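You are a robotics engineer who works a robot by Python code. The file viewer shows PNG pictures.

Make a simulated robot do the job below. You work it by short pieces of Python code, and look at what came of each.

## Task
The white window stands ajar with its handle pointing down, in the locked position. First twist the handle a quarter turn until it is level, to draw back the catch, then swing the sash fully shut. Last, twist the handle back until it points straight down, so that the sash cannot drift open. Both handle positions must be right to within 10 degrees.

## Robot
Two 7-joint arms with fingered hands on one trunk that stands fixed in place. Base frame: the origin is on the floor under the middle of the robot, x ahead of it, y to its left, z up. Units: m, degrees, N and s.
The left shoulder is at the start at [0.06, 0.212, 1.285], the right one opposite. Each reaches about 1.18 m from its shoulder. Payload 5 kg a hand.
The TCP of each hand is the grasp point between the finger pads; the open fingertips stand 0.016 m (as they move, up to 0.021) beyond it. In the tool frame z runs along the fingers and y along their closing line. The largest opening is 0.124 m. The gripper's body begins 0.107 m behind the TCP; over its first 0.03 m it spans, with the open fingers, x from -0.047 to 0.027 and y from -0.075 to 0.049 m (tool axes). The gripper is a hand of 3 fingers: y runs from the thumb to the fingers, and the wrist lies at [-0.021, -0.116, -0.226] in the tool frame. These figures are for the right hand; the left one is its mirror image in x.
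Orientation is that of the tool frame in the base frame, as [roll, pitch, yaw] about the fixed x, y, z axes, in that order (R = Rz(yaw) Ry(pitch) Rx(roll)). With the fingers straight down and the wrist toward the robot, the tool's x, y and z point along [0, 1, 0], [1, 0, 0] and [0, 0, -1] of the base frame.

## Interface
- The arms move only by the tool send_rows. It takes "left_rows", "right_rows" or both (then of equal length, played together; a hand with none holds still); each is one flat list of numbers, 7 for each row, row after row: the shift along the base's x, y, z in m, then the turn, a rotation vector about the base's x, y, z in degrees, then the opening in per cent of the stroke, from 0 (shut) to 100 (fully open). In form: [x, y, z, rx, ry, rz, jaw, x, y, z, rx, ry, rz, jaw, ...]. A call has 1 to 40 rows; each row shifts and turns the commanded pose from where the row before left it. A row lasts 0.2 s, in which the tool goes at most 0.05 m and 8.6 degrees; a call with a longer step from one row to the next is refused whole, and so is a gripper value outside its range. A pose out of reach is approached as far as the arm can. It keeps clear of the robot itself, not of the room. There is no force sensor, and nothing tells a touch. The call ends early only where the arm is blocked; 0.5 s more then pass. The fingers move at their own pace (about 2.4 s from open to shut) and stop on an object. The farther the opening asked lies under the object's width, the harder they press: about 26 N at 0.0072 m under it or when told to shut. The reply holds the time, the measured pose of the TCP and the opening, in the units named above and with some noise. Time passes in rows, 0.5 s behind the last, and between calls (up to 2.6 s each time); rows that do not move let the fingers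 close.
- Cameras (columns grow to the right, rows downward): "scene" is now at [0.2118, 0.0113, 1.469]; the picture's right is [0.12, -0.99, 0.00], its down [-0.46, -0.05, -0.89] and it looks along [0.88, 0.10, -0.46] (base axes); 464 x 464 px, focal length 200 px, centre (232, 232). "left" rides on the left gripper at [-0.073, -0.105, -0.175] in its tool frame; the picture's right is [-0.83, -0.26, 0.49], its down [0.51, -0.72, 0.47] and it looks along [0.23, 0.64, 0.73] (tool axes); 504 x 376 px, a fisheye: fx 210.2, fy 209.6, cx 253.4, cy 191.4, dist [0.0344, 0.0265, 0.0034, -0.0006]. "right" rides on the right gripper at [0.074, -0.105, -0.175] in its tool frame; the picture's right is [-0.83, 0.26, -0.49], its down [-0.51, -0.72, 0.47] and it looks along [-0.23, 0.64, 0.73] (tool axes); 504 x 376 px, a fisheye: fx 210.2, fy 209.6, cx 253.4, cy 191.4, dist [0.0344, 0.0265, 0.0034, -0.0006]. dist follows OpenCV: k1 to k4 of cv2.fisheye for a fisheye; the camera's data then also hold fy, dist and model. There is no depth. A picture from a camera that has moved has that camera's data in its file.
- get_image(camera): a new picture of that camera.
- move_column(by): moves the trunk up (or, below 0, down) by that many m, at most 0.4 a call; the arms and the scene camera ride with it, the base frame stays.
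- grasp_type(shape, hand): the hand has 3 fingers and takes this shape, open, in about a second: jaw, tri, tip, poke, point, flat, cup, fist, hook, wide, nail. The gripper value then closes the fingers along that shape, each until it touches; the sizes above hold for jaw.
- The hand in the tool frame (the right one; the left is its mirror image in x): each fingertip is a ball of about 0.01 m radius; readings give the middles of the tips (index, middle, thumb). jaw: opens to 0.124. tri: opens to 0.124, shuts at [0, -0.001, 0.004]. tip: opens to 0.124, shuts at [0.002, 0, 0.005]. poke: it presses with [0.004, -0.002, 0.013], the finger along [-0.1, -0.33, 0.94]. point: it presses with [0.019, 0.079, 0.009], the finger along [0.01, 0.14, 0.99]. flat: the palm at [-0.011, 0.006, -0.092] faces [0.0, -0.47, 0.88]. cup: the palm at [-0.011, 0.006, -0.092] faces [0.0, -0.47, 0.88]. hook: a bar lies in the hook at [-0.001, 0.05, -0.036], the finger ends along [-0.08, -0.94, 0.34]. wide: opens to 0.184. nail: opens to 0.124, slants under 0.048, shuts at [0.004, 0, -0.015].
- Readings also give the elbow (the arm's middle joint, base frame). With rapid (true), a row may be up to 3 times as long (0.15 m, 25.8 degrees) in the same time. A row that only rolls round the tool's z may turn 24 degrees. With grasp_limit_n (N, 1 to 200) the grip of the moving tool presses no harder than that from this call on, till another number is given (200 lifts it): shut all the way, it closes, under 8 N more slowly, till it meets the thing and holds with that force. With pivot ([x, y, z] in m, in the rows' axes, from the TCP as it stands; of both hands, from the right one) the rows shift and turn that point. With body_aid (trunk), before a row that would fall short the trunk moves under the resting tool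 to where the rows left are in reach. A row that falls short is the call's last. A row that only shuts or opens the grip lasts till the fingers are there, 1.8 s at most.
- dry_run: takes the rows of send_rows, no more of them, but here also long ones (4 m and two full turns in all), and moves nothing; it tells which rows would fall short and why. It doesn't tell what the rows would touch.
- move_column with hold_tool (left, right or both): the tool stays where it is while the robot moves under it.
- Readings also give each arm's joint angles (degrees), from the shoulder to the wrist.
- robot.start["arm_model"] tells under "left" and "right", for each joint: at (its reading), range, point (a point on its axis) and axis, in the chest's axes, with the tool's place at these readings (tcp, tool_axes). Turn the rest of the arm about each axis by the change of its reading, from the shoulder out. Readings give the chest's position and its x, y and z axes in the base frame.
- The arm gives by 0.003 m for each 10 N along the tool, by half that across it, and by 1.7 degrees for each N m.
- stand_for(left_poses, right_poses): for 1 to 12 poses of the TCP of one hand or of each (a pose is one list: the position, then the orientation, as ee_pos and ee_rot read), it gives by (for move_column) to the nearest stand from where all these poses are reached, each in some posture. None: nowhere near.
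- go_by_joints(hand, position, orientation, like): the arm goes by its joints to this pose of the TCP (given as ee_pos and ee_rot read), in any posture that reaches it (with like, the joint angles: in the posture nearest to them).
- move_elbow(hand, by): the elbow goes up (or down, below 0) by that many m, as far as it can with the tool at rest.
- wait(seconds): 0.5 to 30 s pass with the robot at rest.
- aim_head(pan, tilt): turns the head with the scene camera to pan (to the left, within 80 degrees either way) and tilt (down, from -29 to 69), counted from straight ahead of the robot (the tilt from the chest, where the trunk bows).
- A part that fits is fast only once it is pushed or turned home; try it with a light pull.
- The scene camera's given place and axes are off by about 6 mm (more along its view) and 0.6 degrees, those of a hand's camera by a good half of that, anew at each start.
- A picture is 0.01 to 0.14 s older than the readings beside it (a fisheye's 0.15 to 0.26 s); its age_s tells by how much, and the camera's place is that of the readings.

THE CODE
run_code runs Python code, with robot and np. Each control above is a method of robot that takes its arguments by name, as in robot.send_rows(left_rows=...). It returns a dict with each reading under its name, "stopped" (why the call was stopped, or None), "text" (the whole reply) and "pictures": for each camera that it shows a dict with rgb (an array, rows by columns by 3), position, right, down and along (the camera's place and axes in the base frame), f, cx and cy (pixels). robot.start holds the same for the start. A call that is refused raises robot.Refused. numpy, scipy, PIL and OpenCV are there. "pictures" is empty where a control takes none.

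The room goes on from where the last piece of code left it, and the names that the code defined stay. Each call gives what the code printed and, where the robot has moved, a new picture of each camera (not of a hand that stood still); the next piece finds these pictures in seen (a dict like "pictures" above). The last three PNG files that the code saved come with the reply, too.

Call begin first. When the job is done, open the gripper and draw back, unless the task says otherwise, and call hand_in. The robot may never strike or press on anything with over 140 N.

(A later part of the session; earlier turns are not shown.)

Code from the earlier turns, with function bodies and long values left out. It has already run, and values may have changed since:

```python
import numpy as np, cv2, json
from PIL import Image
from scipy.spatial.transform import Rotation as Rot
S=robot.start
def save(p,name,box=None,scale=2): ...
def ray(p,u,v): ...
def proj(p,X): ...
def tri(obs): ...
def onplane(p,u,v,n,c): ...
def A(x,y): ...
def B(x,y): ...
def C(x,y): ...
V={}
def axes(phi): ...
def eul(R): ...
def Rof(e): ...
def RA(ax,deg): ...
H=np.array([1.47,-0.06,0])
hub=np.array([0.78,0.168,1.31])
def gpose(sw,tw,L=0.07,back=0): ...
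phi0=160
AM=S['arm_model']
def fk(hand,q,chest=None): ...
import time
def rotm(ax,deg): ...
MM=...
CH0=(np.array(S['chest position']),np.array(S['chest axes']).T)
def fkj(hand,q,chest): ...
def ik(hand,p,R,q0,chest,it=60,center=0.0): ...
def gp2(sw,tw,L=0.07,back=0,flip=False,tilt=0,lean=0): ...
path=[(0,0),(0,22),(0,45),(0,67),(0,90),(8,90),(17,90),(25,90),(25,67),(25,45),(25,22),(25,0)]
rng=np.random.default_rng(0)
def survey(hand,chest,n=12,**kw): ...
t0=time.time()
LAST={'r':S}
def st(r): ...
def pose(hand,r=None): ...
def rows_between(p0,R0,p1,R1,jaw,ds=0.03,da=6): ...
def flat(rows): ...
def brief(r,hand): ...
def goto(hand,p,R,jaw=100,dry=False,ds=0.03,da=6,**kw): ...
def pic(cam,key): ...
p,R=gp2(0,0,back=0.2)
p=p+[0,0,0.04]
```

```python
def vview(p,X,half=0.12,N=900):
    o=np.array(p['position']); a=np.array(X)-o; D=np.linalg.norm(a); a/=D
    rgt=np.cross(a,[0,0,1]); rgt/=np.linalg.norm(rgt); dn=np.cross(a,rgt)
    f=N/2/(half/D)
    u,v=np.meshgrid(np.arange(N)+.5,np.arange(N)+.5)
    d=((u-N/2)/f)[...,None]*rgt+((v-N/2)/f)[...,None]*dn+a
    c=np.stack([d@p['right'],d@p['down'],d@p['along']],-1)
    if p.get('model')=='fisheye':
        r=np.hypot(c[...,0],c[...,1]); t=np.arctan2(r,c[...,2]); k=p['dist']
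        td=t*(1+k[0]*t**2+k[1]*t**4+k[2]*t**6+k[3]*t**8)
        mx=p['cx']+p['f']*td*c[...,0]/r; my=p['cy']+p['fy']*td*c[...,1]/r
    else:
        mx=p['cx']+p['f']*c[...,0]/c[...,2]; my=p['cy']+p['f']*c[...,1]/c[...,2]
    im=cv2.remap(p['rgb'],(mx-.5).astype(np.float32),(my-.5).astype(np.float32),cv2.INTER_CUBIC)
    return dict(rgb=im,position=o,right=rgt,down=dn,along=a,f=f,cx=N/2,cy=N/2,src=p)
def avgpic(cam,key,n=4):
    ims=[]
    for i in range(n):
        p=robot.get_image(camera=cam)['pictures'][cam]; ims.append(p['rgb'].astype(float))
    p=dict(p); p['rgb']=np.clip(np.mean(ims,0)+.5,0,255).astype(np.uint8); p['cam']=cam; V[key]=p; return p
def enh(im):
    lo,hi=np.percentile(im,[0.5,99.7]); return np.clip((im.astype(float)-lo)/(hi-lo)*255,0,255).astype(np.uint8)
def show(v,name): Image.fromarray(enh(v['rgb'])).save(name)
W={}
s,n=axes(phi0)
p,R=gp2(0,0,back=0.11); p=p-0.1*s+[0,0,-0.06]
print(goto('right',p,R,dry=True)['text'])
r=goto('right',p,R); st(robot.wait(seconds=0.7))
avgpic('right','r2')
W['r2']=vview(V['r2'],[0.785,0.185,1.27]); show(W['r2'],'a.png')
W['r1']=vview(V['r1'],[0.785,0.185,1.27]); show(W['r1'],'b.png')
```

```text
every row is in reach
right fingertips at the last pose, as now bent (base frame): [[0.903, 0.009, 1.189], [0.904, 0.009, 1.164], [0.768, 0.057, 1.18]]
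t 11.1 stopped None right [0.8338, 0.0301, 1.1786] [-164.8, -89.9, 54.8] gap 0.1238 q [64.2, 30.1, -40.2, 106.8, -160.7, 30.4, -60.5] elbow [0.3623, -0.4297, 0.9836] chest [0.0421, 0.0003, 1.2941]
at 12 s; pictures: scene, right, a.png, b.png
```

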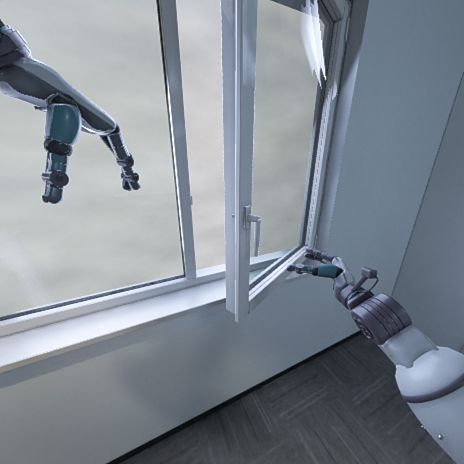

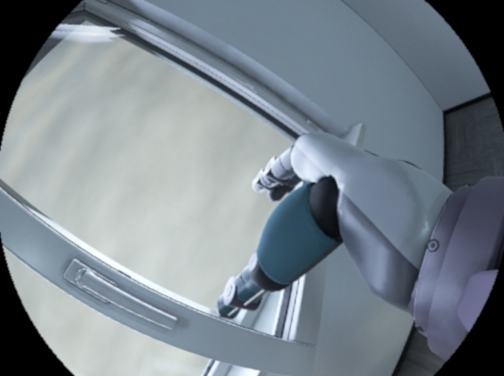

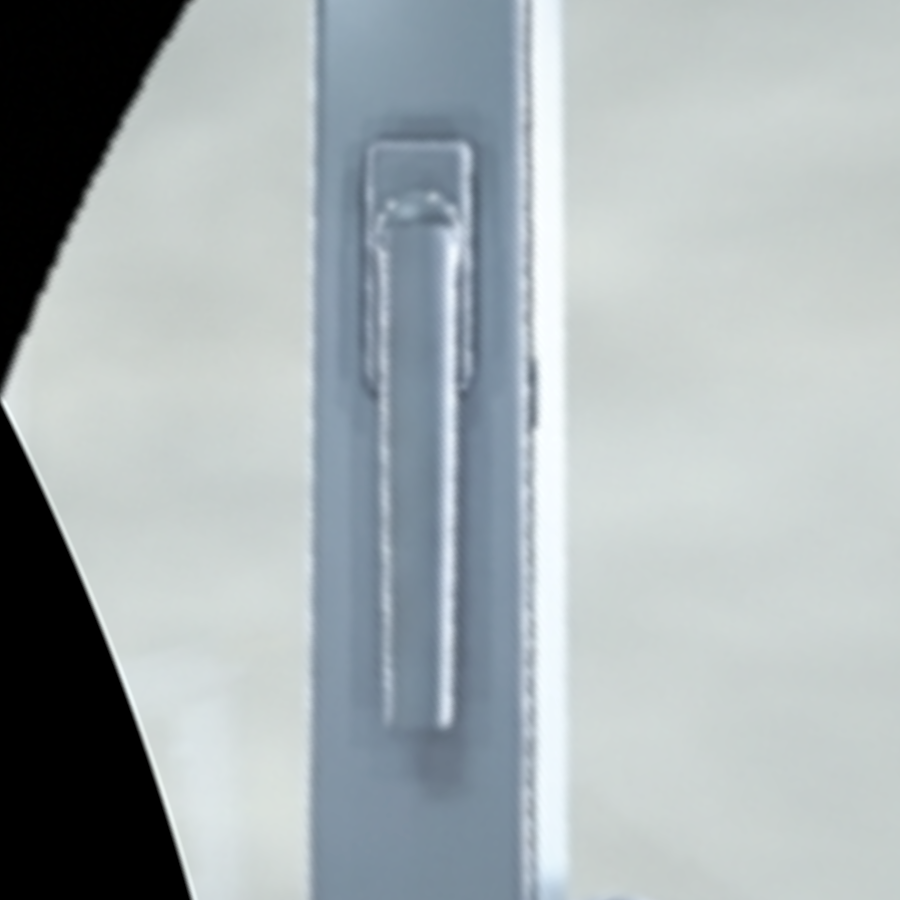

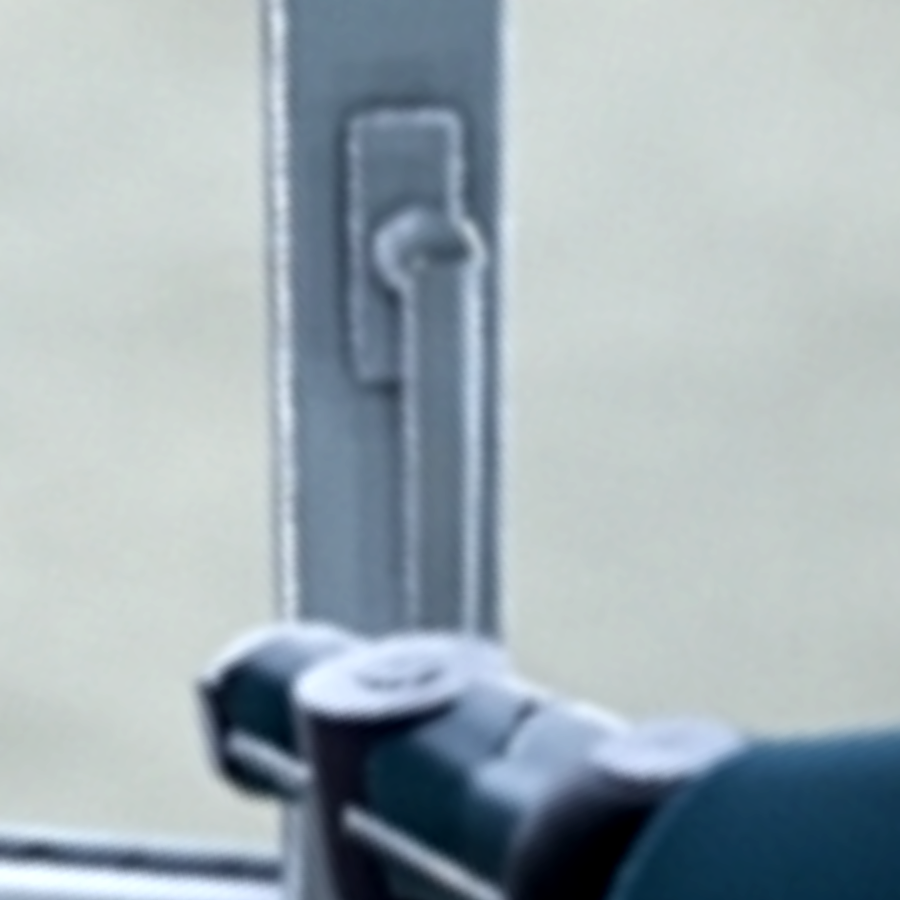

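```python
def Rz_tool(yaw):
    z=np.array([np.cos(np.radians(yaw)),np.sin(np.radians(yaw)),0]); x=np.array([0,0,1.]); return np.column_stack([x,np.cross(z,x),z])
p1=np.array([0.74,0.0,1.17]); 
r=goto('right',p1,Rz_tool(45))
p=np.array([0.68,0.12,1.16]); R=Rz_tool(12)
print(goto('right',p,R,dry=True)['text'])
r=goto('right',p,R); st(robot.wait(seconds=0.7))
avgpic('right','r3')
W['r3']=vview(V['r3'],[0.785,0.185,1.27]); show(W['r3'],'a.png')
print(V['r3']['position'])
```

```text
t 13.8 stopped None right [0.7796, 0.0103, 1.1738] [43.6, -89.3, -168.0] gap 0.1238 q [39.6, -23.5, 2.0, 119.8, -164.0, 52.9, -123.4] elbow [0.2205, -0.0213, 0.8739] chest [0.0422, 0.0002, 1.2924]
right hand would fall short: row 1, 2, 3, 4, 5, 6, 7, 8 (row 1: joint 2, 5 at its end (1 is at the shoulder); short by 0.017 m and 5.0 degrees; another posture of the arm reaches the last pose; with body_aid the robot looks for a place from which the rows are in reach)
right fingertips at the last pose, as now bent (base frame): [[0.699, 0.052, 1.169], [0.7, 0.051, 1.144], [0.667, 0.191, 1.16]]
t 14.3 stopped None right [0.7781, 0.0123, 1.1743] [38.3, -88.7, -162.7] gap 0.1238 q [39.2, -23.3, 1.8, 119.8, -163.5, 52.1, -123.6] elbow [0.2214, -0.0241, 0.8753] chest [0.0419, 0.0004, 1.2924]
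[ 0.5927 -0.0746  1.2438]
at 15 s; pictures: scene, right, a.png
```

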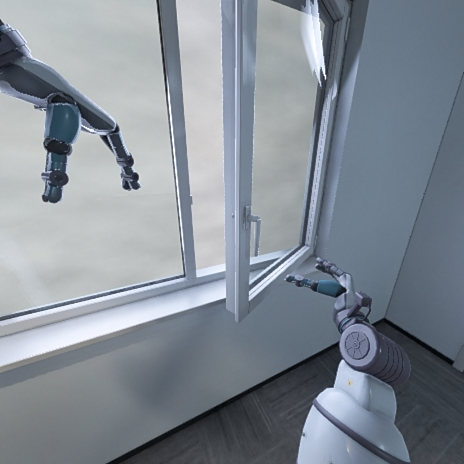

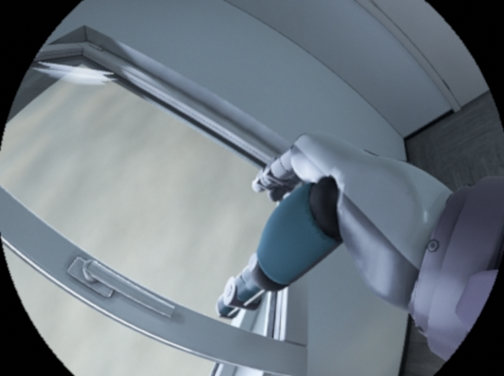

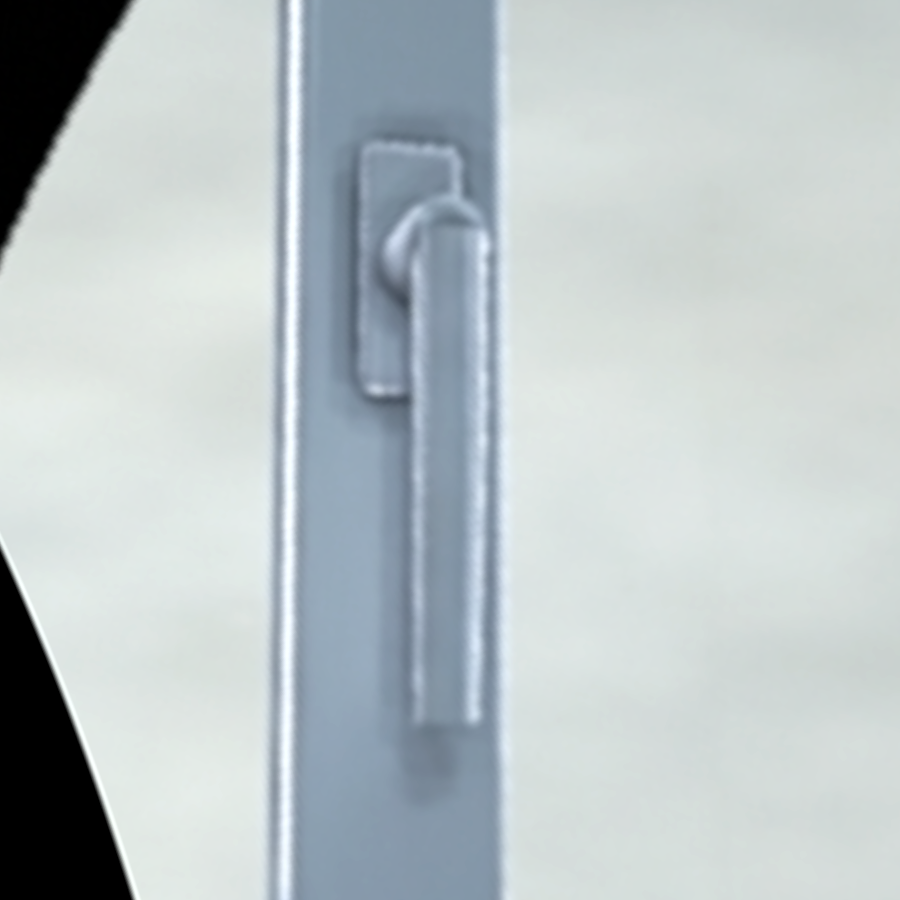

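```python
def safe(hand,p,R,jaw=100,**kw):
    t=goto(hand,p,R,jaw,dry=True)['text']
    if not t.startswith('every row'):
        print('NOT MOVED:',t); return False
    goto(hand,p,R,jaw,**kw); return True
ok=safe('right',[0.84,-0.05,1.22],Rz_tool(70))
if ok: ok=safe('right',[0.88,-0.08,1.25],Rz_tool(100))
st(robot.wait(seconds=0.7))
avgpic('right','r4')
W['r4']=vview(V['r4'],[0.785,0.185,1.27]); show(W['r4'],'a.png')
print(V['r4']['position'])
```

```text
t 17.0 stopped None right [0.841, -0.052, 1.2193] [-63.9, -89.8, -46.4] gap 0.1238 q [53.4, 3.6, -1.4, 108.1, -137.9, 54.5, -112.9] elbow [0.3321, -0.2396, 0.8899] chest [0.041, -0.0001, 1.2929]
t 19.2 stopped None right [0.8775, -0.0787, 1.2496] [-106.7, -89.9, 26.8] gap 0.1238 q [70.6, 16.4, -7.6, 79.6, -89.4, 64.2, -140.0] elbow [0.4261, -0.3437, 0.9978] chest [0.0413, -0.0005, 1.2928]
[ 0.8039 -0.27    1.3244]
at 20 s; pictures: scene, right, a.png
```

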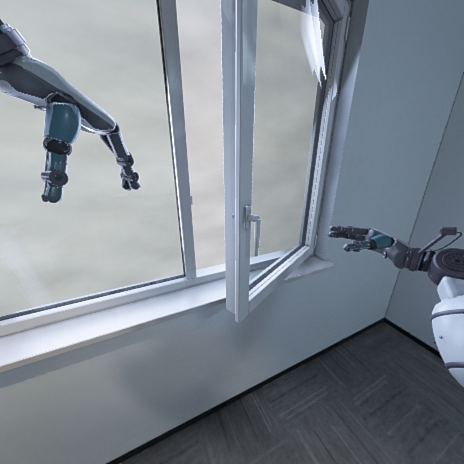

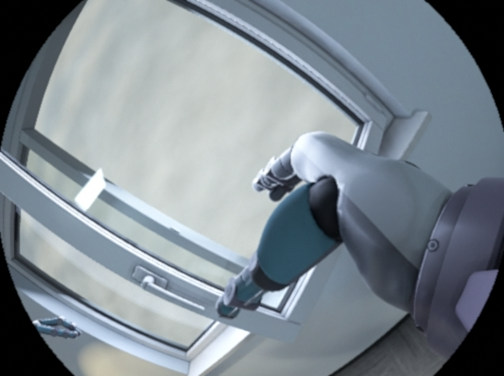

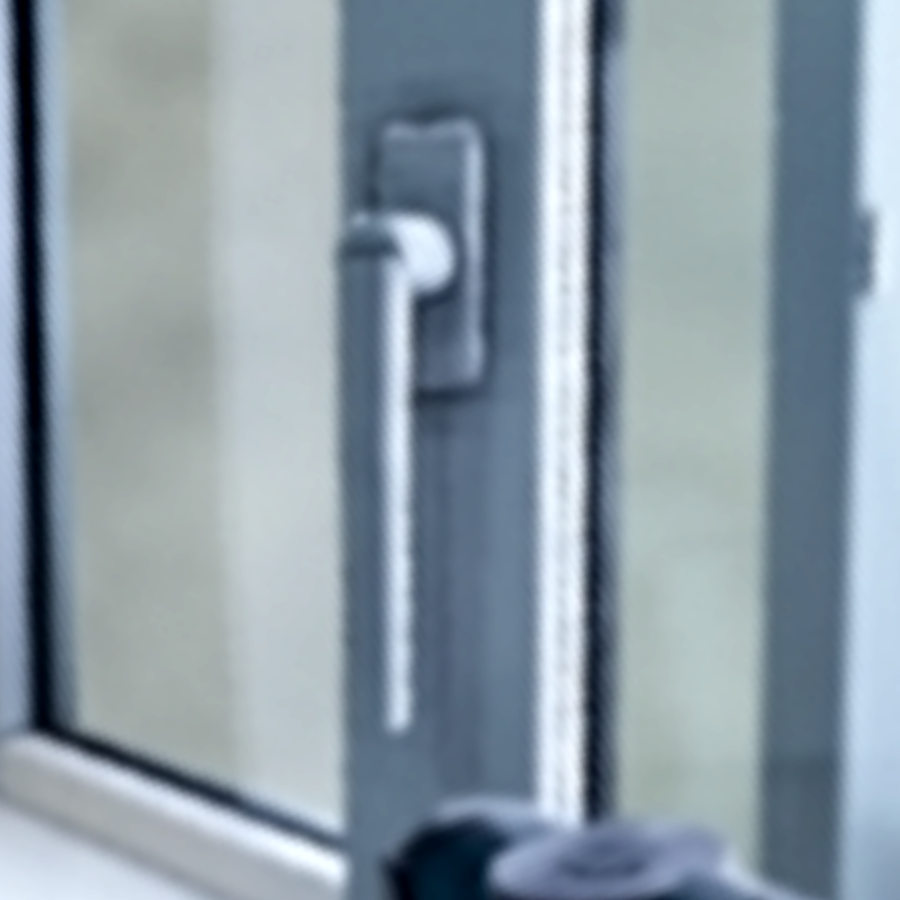

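```python
ok=safe('right',[0.98,-0.25,1.2],Rz_tool(80))
st(robot.wait(seconds=0.7))
avgpic('right','r5')
print(V['r5']['position'])
for k,nm in [('r5','a.png'),('r4','b.png'),('r0','c.png')]:
    W[k+'h']=vview(V[k],[1.46,-0.06,0.98],half=0.16); show(W[k+'h'],nm)
```

```text
t 21.9 stopped None right [0.9818, -0.251, 1.1993] [-4.7, -89.8, -95.4] gap 0.1238 q [72.2, 21.2, -1.4, 65.4, -92.6, 55.5, -148.5] elbow [0.4212, -0.3869, 1.0183] chest [0.0413, -0.0003, 1.2925]
[ 0.8482 -0.4062  1.2739]
at 23 s; pictures: scene, right, a.png, b.png, c.png
```

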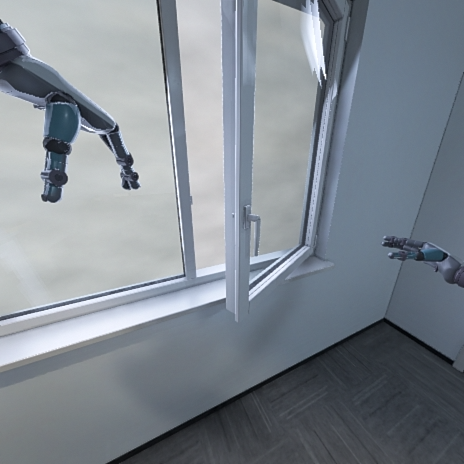

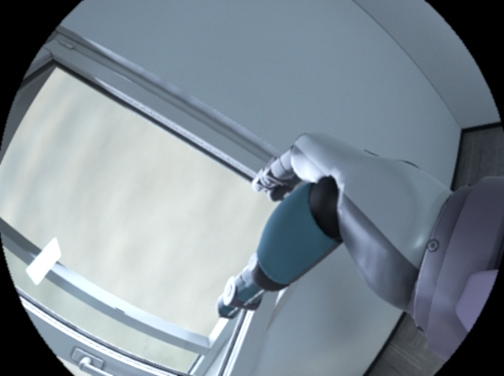

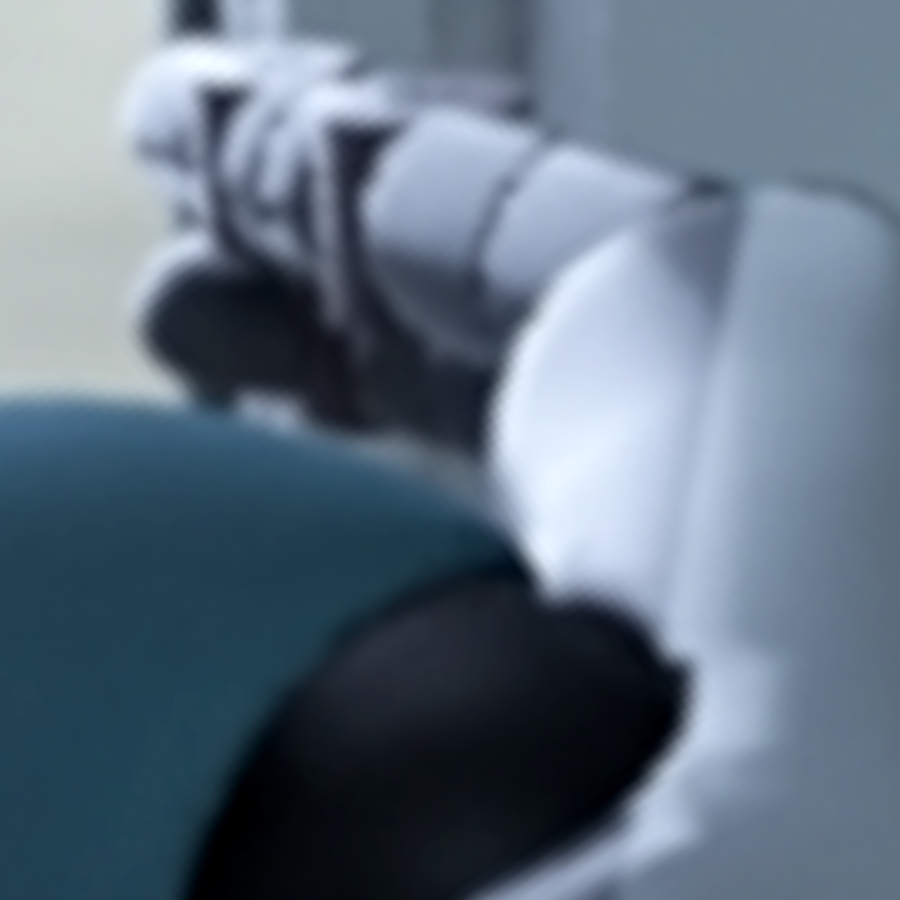

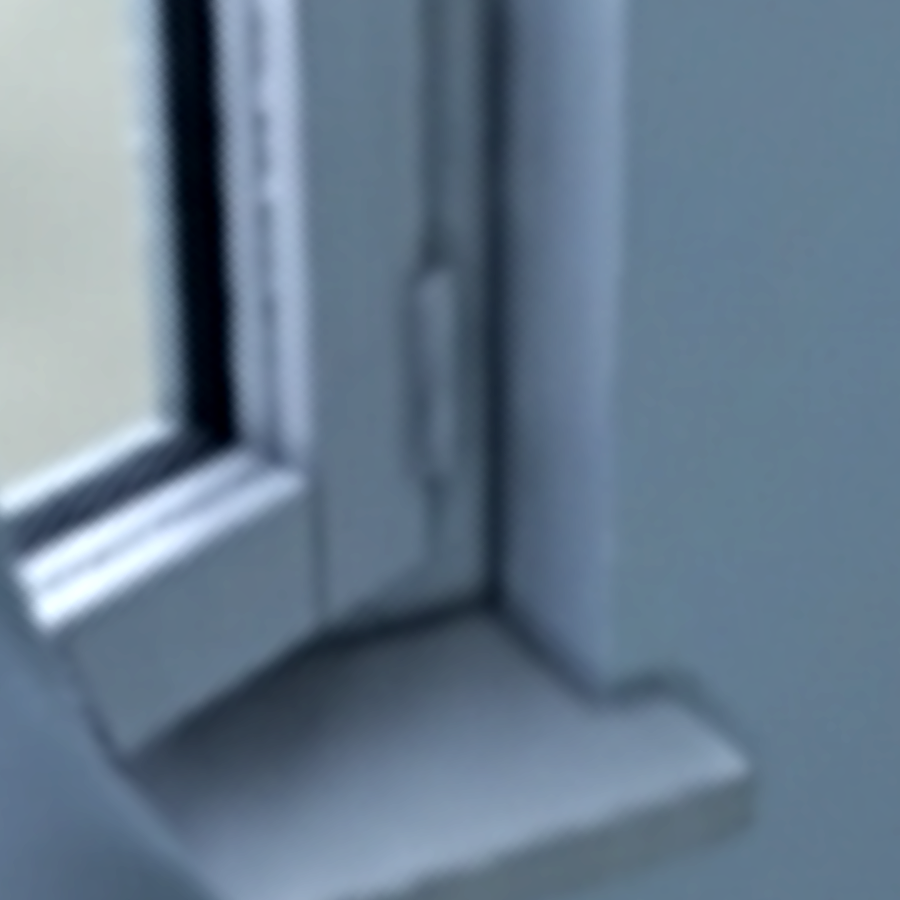

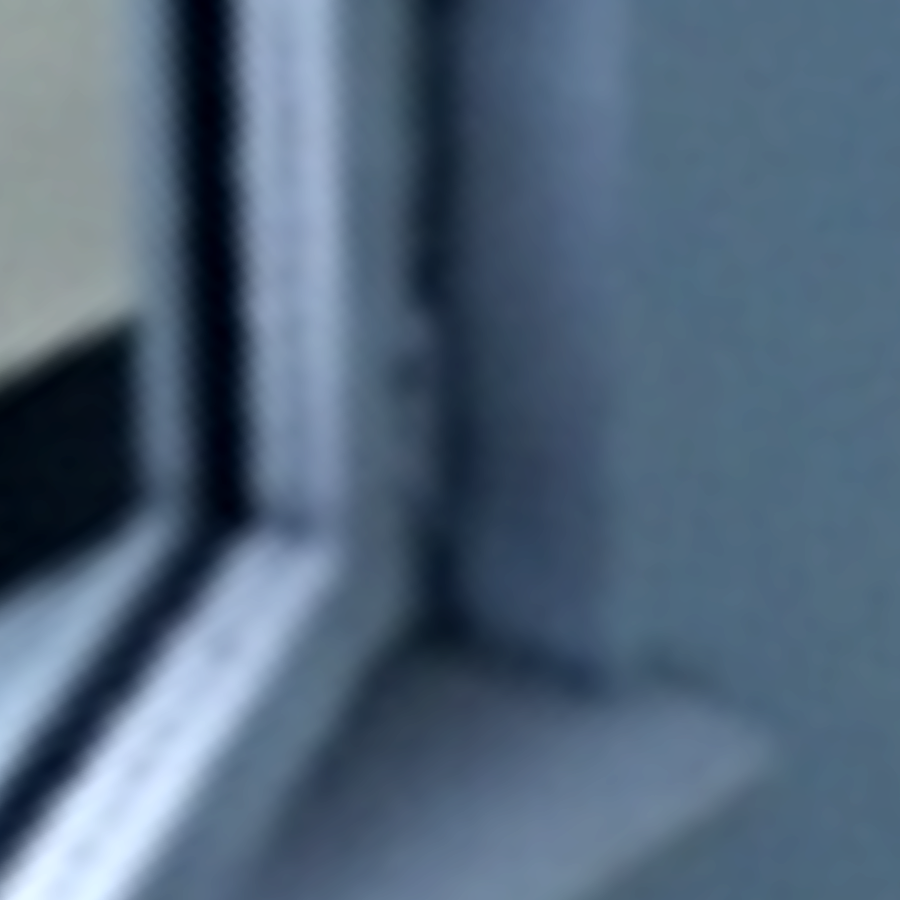

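```python
def sheet(keys,X,half,tag,name,N=500,cols=3):
    ims=[]
    for k in keys:
        W[k+tag]=vview(V[k],X,half,N); im=enh(W[k+tag]['rgb']).copy()
        cv2.putText(im,k,(5,20),cv2.FONT_HERSHEY_SIMPLEX,0.7,(255,0,0),2); ims.append(im)
    while len(ims)%cols: ims.append(np.zeros_like(ims[0]))
    Image.fromarray(np.vstack([np.hstack(ims[i:i+cols]) for i in range(0,len(ims),cols)])).save(name)
sheet(['r1','r2','r3','r5','s1','s2'],[1.45,-0.05,1.88],0.16,'t','a.png')
sheet(['r0','r4','l0','s0','s1','s3'],[1.45,-0.06,0.96],0.16,'b','b.png')
sheet(['r0','r4','r5','s0','s1','s3'],[0.94,0.49,1.15],0.3,'m','c.png')
```

```text
at 23 s; pictures: a.png, b.png, c.png
```

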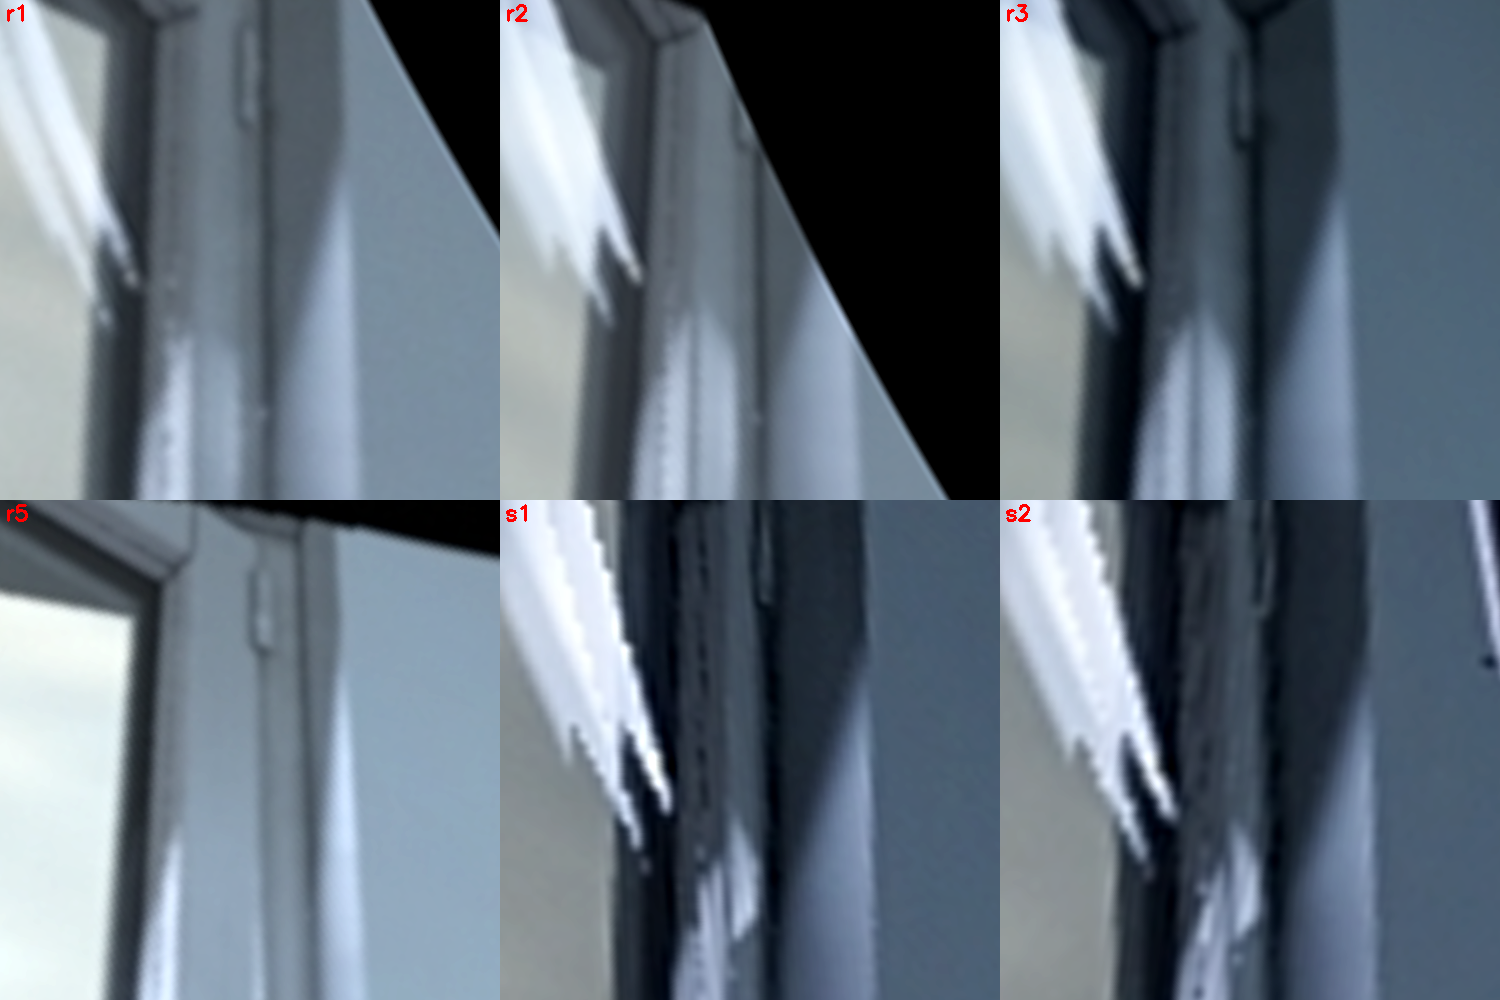

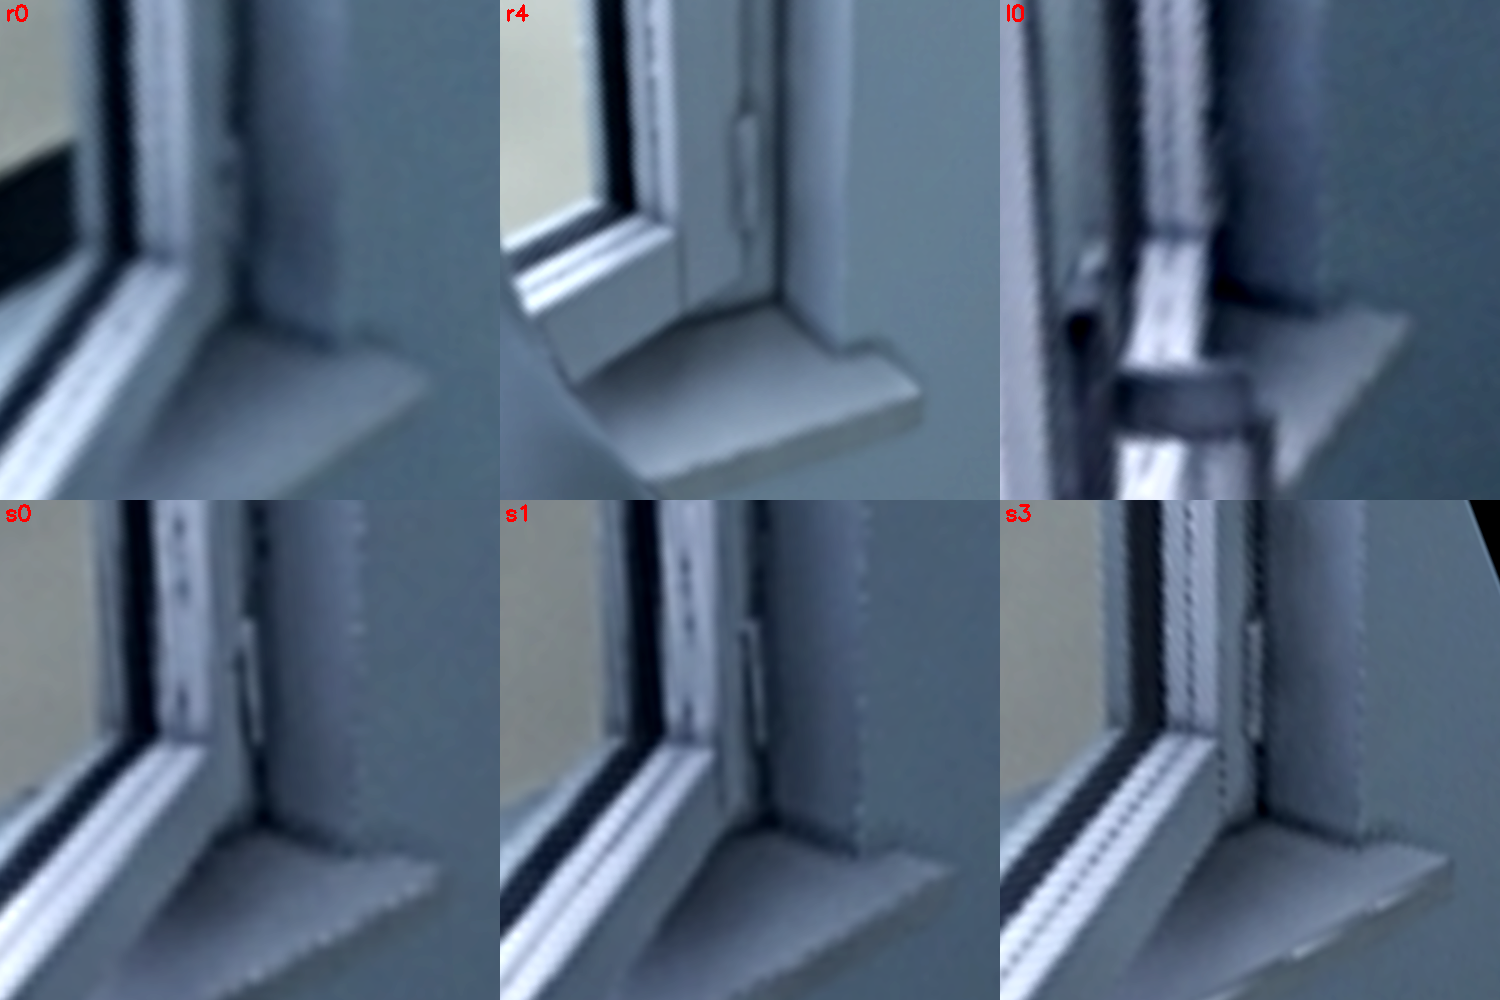

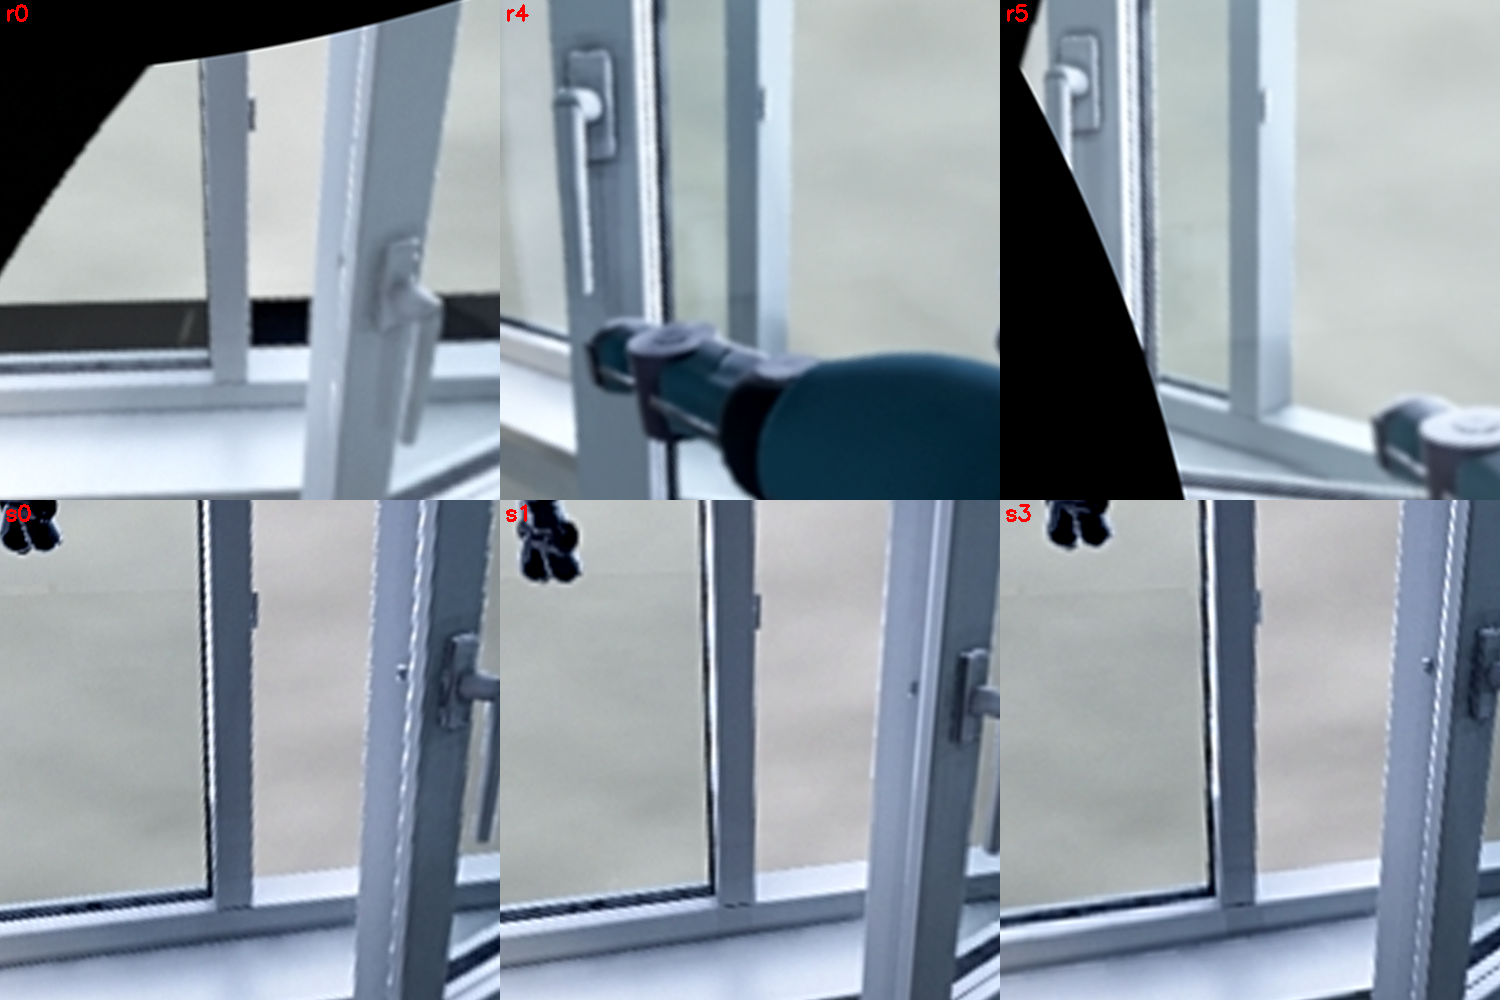

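```python
qL=np.array(LAST['r']['left_joint angles'])
for p,R in [([0.62,0.0,1.25],Rz_tool(30)),([0.66,-0.02,1.25],Rz_tool(45)),gp2(0,0,back=0.15),gp2(0,0,back=0.1)]:
    q,e,m=ik('left',np.array(p),R,[62,2,-29,112,-52,-85,-52],CH0,center=.3)
    print(p,np.round(q),round(e,4),round(m,1),fkj('left',q,CH0)[2][3])
    print('   ',goto('left',p,R,dry=True)['text'][:400])
    print(np.array([fkj('left',qL+(q-qL)*t,CH0)[0] for t in np.linspace(0,1,7)]))
```

```text
[0.62, 0.0, 1.25] [ 54.   2. -42. 140. -28. -86. -64.] 0.0 3.6 [0.3277 0.2044 0.8869]
    left hand would fall short: row 10, 11, 12, 13, 14, 18 (row 10: joint 4 at its end (1 is at the shoulder); short by 0.016 m and 4.0 degrees; another posture of the arm reaches the last pose; with body_aid the robot looks for a place from which the rows are in reach)
left fingertips at the last pose, as now bent (base frame): [[0.659, -0.061, 1.241], [0.66, -0.06, 1.266], [0.586, 0.062, 1.25]]
[[ 0.467   0.38    1.4403]
 [ 0.5321  0.4645  1.3144]
 [ 0.5943  0.4675  1.1889]
 [ 0.6499  0.3939  1.1021]
 [ 0.6853  0.2657  1.0813]
 [ 0.6804  0.1195  1.1357]
 [ 0.62   -0.      1.25  ]]
[0.66, -0.02, 1.25] [ 61.  -1. -48. 127. -43. -93. -55.] 0.0 16.8 [0.3754 0.1758 0.9253]
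    left hand would fall short: row 13, 14, 15, 16, 17 (row 13: joint 2, 6 at its end (1 is at the shoulder); short by 0.029 m and 6.0 degrees; another posture of the arm reaches the last pose; with body_aid the robot looks for a place from which the rows are in reach)
left fingertips at the last pose, as now bent (base frame): [[0.712, -0.068, 1.242], [0.713, -0.068, 1.267], [0.61, 0.031, 1.251]]
[[ 0.467   0.38    1.4403]
 [ 0.5411  0.4889  1.3206]
 [ 0.6133  0.5103  1.1902]
 [ 0.6817  0.4434  1.0949]
 [ 0.7308  0.3072  1.0691]
 [ 0.7327  0.1366  1.1258]
 [ 0.66   -0.02    1.25  ]]
[0.7287 0.027  1.24  ] [ 65.  -6. -43. 108. -60. -96. -48.] 0.0 16.8 [0.3969 0.1365 0.9519]
    left hand would fall short: row 12, 13, 14, 15, 16, 17 (row 12: joint 2, 6 at its end (1 is at the shoulder); short by 0.03 m and 6.0 degrees; another posture of the arm reaches the last pose; with body_aid the robot looks for a place from which the rows are in reach)
left fingertips at the last pose, as now bent (base frame): [[0.797, 0.004, 1.231], [0.797, 0.005, 1.256], [0.662, 0.052, 1.241]]
[[0.467  0.38   1.4403]
 [0.5538 0.5203 1.3393]
 [0.6355 0.5762 1.2071]
 [0.7139 0.5339 1.0972]
 [0.777  0.4056 1.0566]
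 [0.7953 0.2215 1.1078]
 [0.7287 0.0271 1.24  ]]
[0.7458 0.074  1.24  ] [ 65.  -3. -40. 110. -57. -94. -49.] 0.0 20.5 [0.3977 0.1687 0.947 ]
    left hand would fall short: row 12, 13, 14, 15, 16 (row 12: joint 2, 6 at its end (1 is at the shoulder); short by 0.02 m and 4.0 degrees; another posture of the arm reaches the last pose; with body_aid the robot looks for a place from which the rows are in reach)
left fingertips at the last pose, as now bent (base frame): [[0.814, 0.052, 1.232], [0.814, 0.053, 1.257], [0.679, 0.1, 1.241]]
[[0.467  0.38   1.4403]
 [0.5519 0.5161 1.3461]
 [0.6323 0.575  1.2237]
 [0.7099 0.543  1.1203]
 [0.7739 0.4294 1.0786]
 [0.798  0.2599 1.1208]
 [0.7458 0.074  1.24  ]]
at 23 s; pictures: scene
```

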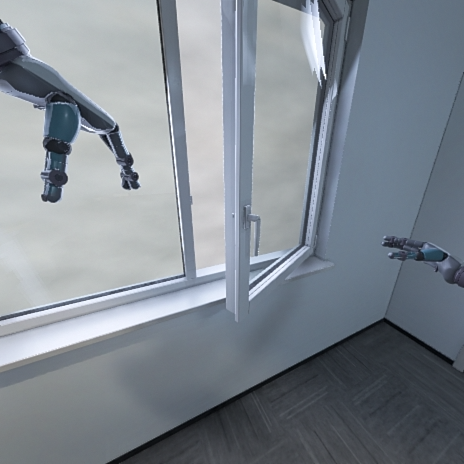

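```python
def rows_path(p0,R0,wps,jaw,ds=9,da=999):
    rows=[]
    for p,R in wps:
        rows+=rows_between(p0,R0,np.array(p,float),R,jaw,ds,da); p0,R0=np.array(p,float),R
    return rows
def dry(hand,wps,jaw=100,**kw):
    rows=rows_path(*pose(hand),wps,jaw,**kw); 
    return '%d rows: '%len(rows)+robot.dry_run(**{hand+'_rows':flat(rows)})['text'].split('\n')[0]
task=[(0,0),(0,15),(0,30),(0,45),(0,60),(0,75),(0,90),(8,90),(17,90),(26,90),(26,75),(26,60),(26,45),(26,30),(26,15),(26,0)]
for w in [[([0.58,0.40,1.15],Rz_tool(0)),([0.65,0.15,1.12],Rz_tool(10)),([0.68,0.0,1.2],Rz_tool(40))],
          [([0.55,0.40,1.10],Rz_tool(0)),([0.62,0.1,1.05],Rz_tool(10)),([0.70,0.04,1.15],Rz_tool(40))]]:
    print('left',dry('left',w+[gp2(0,0,back=0.08)]+[gp2(*t) for t in task]))
print('right',dry('right',[gp2(0,0,back=0.1)]+[gp2(*t) for t in task]))
pb=gp2(0,0,back=0.2)[0]
print('right flip',dry('right',[(pb,gp2(0,0)[1]),(pb,gp2(0,90)[1]),gp2(0,0,back=0.2,flip=True)]+[gp2(*t,flip=True) for t in task]))
```

```text
left 20 rows: left hand would fall short: row 1, 2, 3, 4, 5 (row 1: joint 4 at its end (1 is at the shoulder); short by 0.177 m and 68.0 degrees; another posture of the arm reaches the last pose; with body_aid the robot looks for a place from which the rows are in reach)
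left 20 rows: left hand would fall short: row 1, 2, 3, 4, 5 (row 1: joint 4 at its end (1 is at the shoulder); short by 0.222 m and 77.0 degrees; another posture of the arm reaches the last pose; with body_aid the robot looks for a place from which the rows are in reach)
right 17 rows: every row is in reach
right flip 19 rows: right hand would fall short: row 3, 4, 5, 6, 7, 8, 9, 10, 11, 12, 13, 14, 15, 16, 17, 18, 19 (row 3: joint 5, 7 at its end (1 is at the shoulder); short by 0.003 m and 26.0 degrees; another posture of the arm reaches the last pose; with body_aid the robot looks for a place from which the rows are in reach)
at 23 s; pictures: scene
```

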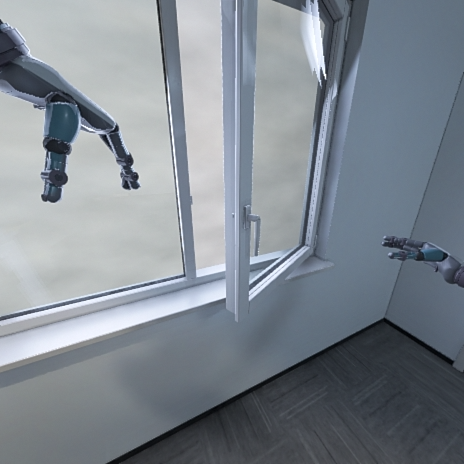

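```python
def taskseq(swm,**kw):
    t=[(0,a) for a in range(0,91,15)]+[(swm*f,90) for f in (.25,.5,.75,1)]+[(swm,a) for a in range(75,-1,-15)]
    return [gp2(*x,**kw) for x in t]
for swm in (26,28,30):
    for L in (0.06,0.08):
        print(swm,L,dry('right',[gp2(0,0,back=0.1,L=L)]+taskseq(swm,L=L))[:260])
q=np.array(LAST['r']['right_joint angles'])
for p,R in [gp2(0,0,back=0.1)]+taskseq(26):
    q,e,m=ik('right',p,R,q,CH0,center=.3); print(np.round(q),round(e,4),fkj('right',q,CH0)[2][3])
sheet(['s0','s1','s2','s3','r0','l0'],[0.785,0.185,1.27],0.12,'g','a.png')
```

```text
26 0.06 18 rows: every row is in reach
26 0.08 18 rows: every row is in reach
28 0.06 18 rows: right hand would fall short: row 12, 13, 14, 15, 16, 17, 18 (row 12: joint 2, 7 at its end (1 is at the shoulder); short by 0.005 m and 0.0 degrees; the last pose is in reach with the trunk moved by -0.15 m; with body_aid the robot looks for a place f
28 0.08 18 rows: right hand would fall short: row 12, 13, 14, 15, 16, 17, 18 (row 12: joint 2 at its end (1 is at the shoulder); short by 0.009 m and 1.0 degrees; the last pose is in reach with the trunk moved by -0.15 m; with body_aid the robot looks for a place from
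30 0.06 18 rows: right hand would fall short: row 12, 13, 14, 15, 16, 17, 18 (row 12: joint 2, 7 at its end (1 is at the shoulder); short by 0.029 m and 2.0 degrees; no clear posture reaches the last pose from here; with body_aid the robot looks for a place from which
30 0.08 18 rows: right hand would fall short: row 12, 13, 14, 15, 16, 17, 18 (row 12: joint 2 at its end (1 is at the shoulder); short by 0.031 m and 3.0 degrees; no clear posture reaches the last pose from here; with body_aid the robot looks for a place from which th
[  49.   -0.  -15.  121. -157.   57.  -97.] 0.0001 [ 0.3036 -0.1999  0.8718]
[  50.  -18.  -13.  112. -164.   56. -110.] 0.0011 [ 0.2932 -0.052   0.897 ]
[  52.   -8.  -18.  108. -158.   40. -114.] 0.0001 [ 0.3196 -0.1336  0.8889]
[  54.   -4.  -19.  103. -146.   28. -134.] 0.0 [ 0.3356 -0.1641  0.8951]
[  61.    8.  -30.   97. -133.   11. -144.] 0.0 [ 0.3804 -0.2581  0.9309]
[  74.   20.  -48.   92. -126.   -9. -146.] 0.0 [ 0.432  -0.3512  1.0164]
[  85.   25.  -61.   86. -132.  -24. -143.] 0.0 [ 0.4633 -0.3846  1.0916]
[  93.   26.  -69.   81. -139.  -34. -143.] 0.0 [ 0.4816 -0.3905  1.1429]
[  89.   16.  -61.   77. -142.  -26. -151.] 0.0 [ 0.4937 -0.3146  1.1079]
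[  86.    5.  -55.   68. -146.  -22. -158.] 0.0 [ 0.4981 -0.2259  1.09  ]
[  88.   -6.  -50.   55. -148.  -23. -166.] 0.0001 [ 0.4981 -0.1349  1.1048]
[  96.  -18.  -50.   30. -144.  -32. -171.] 0.0001 [ 0.4937 -0.0365  1.1773]
[  89.  -22.  -35.   33. -148.  -27. -172.] 0.0002 [ 0.4706 -0.0106  1.1387]
[  89.  -23.  -38.   32. -131.  -29. -172.] 0.0185 [ 0.4661 -0.0039  1.1356]
[ 118.  -21. -128.   40.  -16.  -58. -170.] 0.0001 [ 0.4975 -0.0147  1.2979]
[ 119.  -22. -126.   43.   -3.  -59. -166.] 0.0001 [ 0.4924 -0.0046  1.3083]
[ 120.  -23. -124.   45.    8.  -58. -163.] 0.0001 [0.4877 0.0035 1.3202]
[ 121.  -23. -118.   46.   17.  -58. -161.] 0.0001 [0.4862 0.0052 1.3265]
at 23 s; pictures: scene, a.png
```

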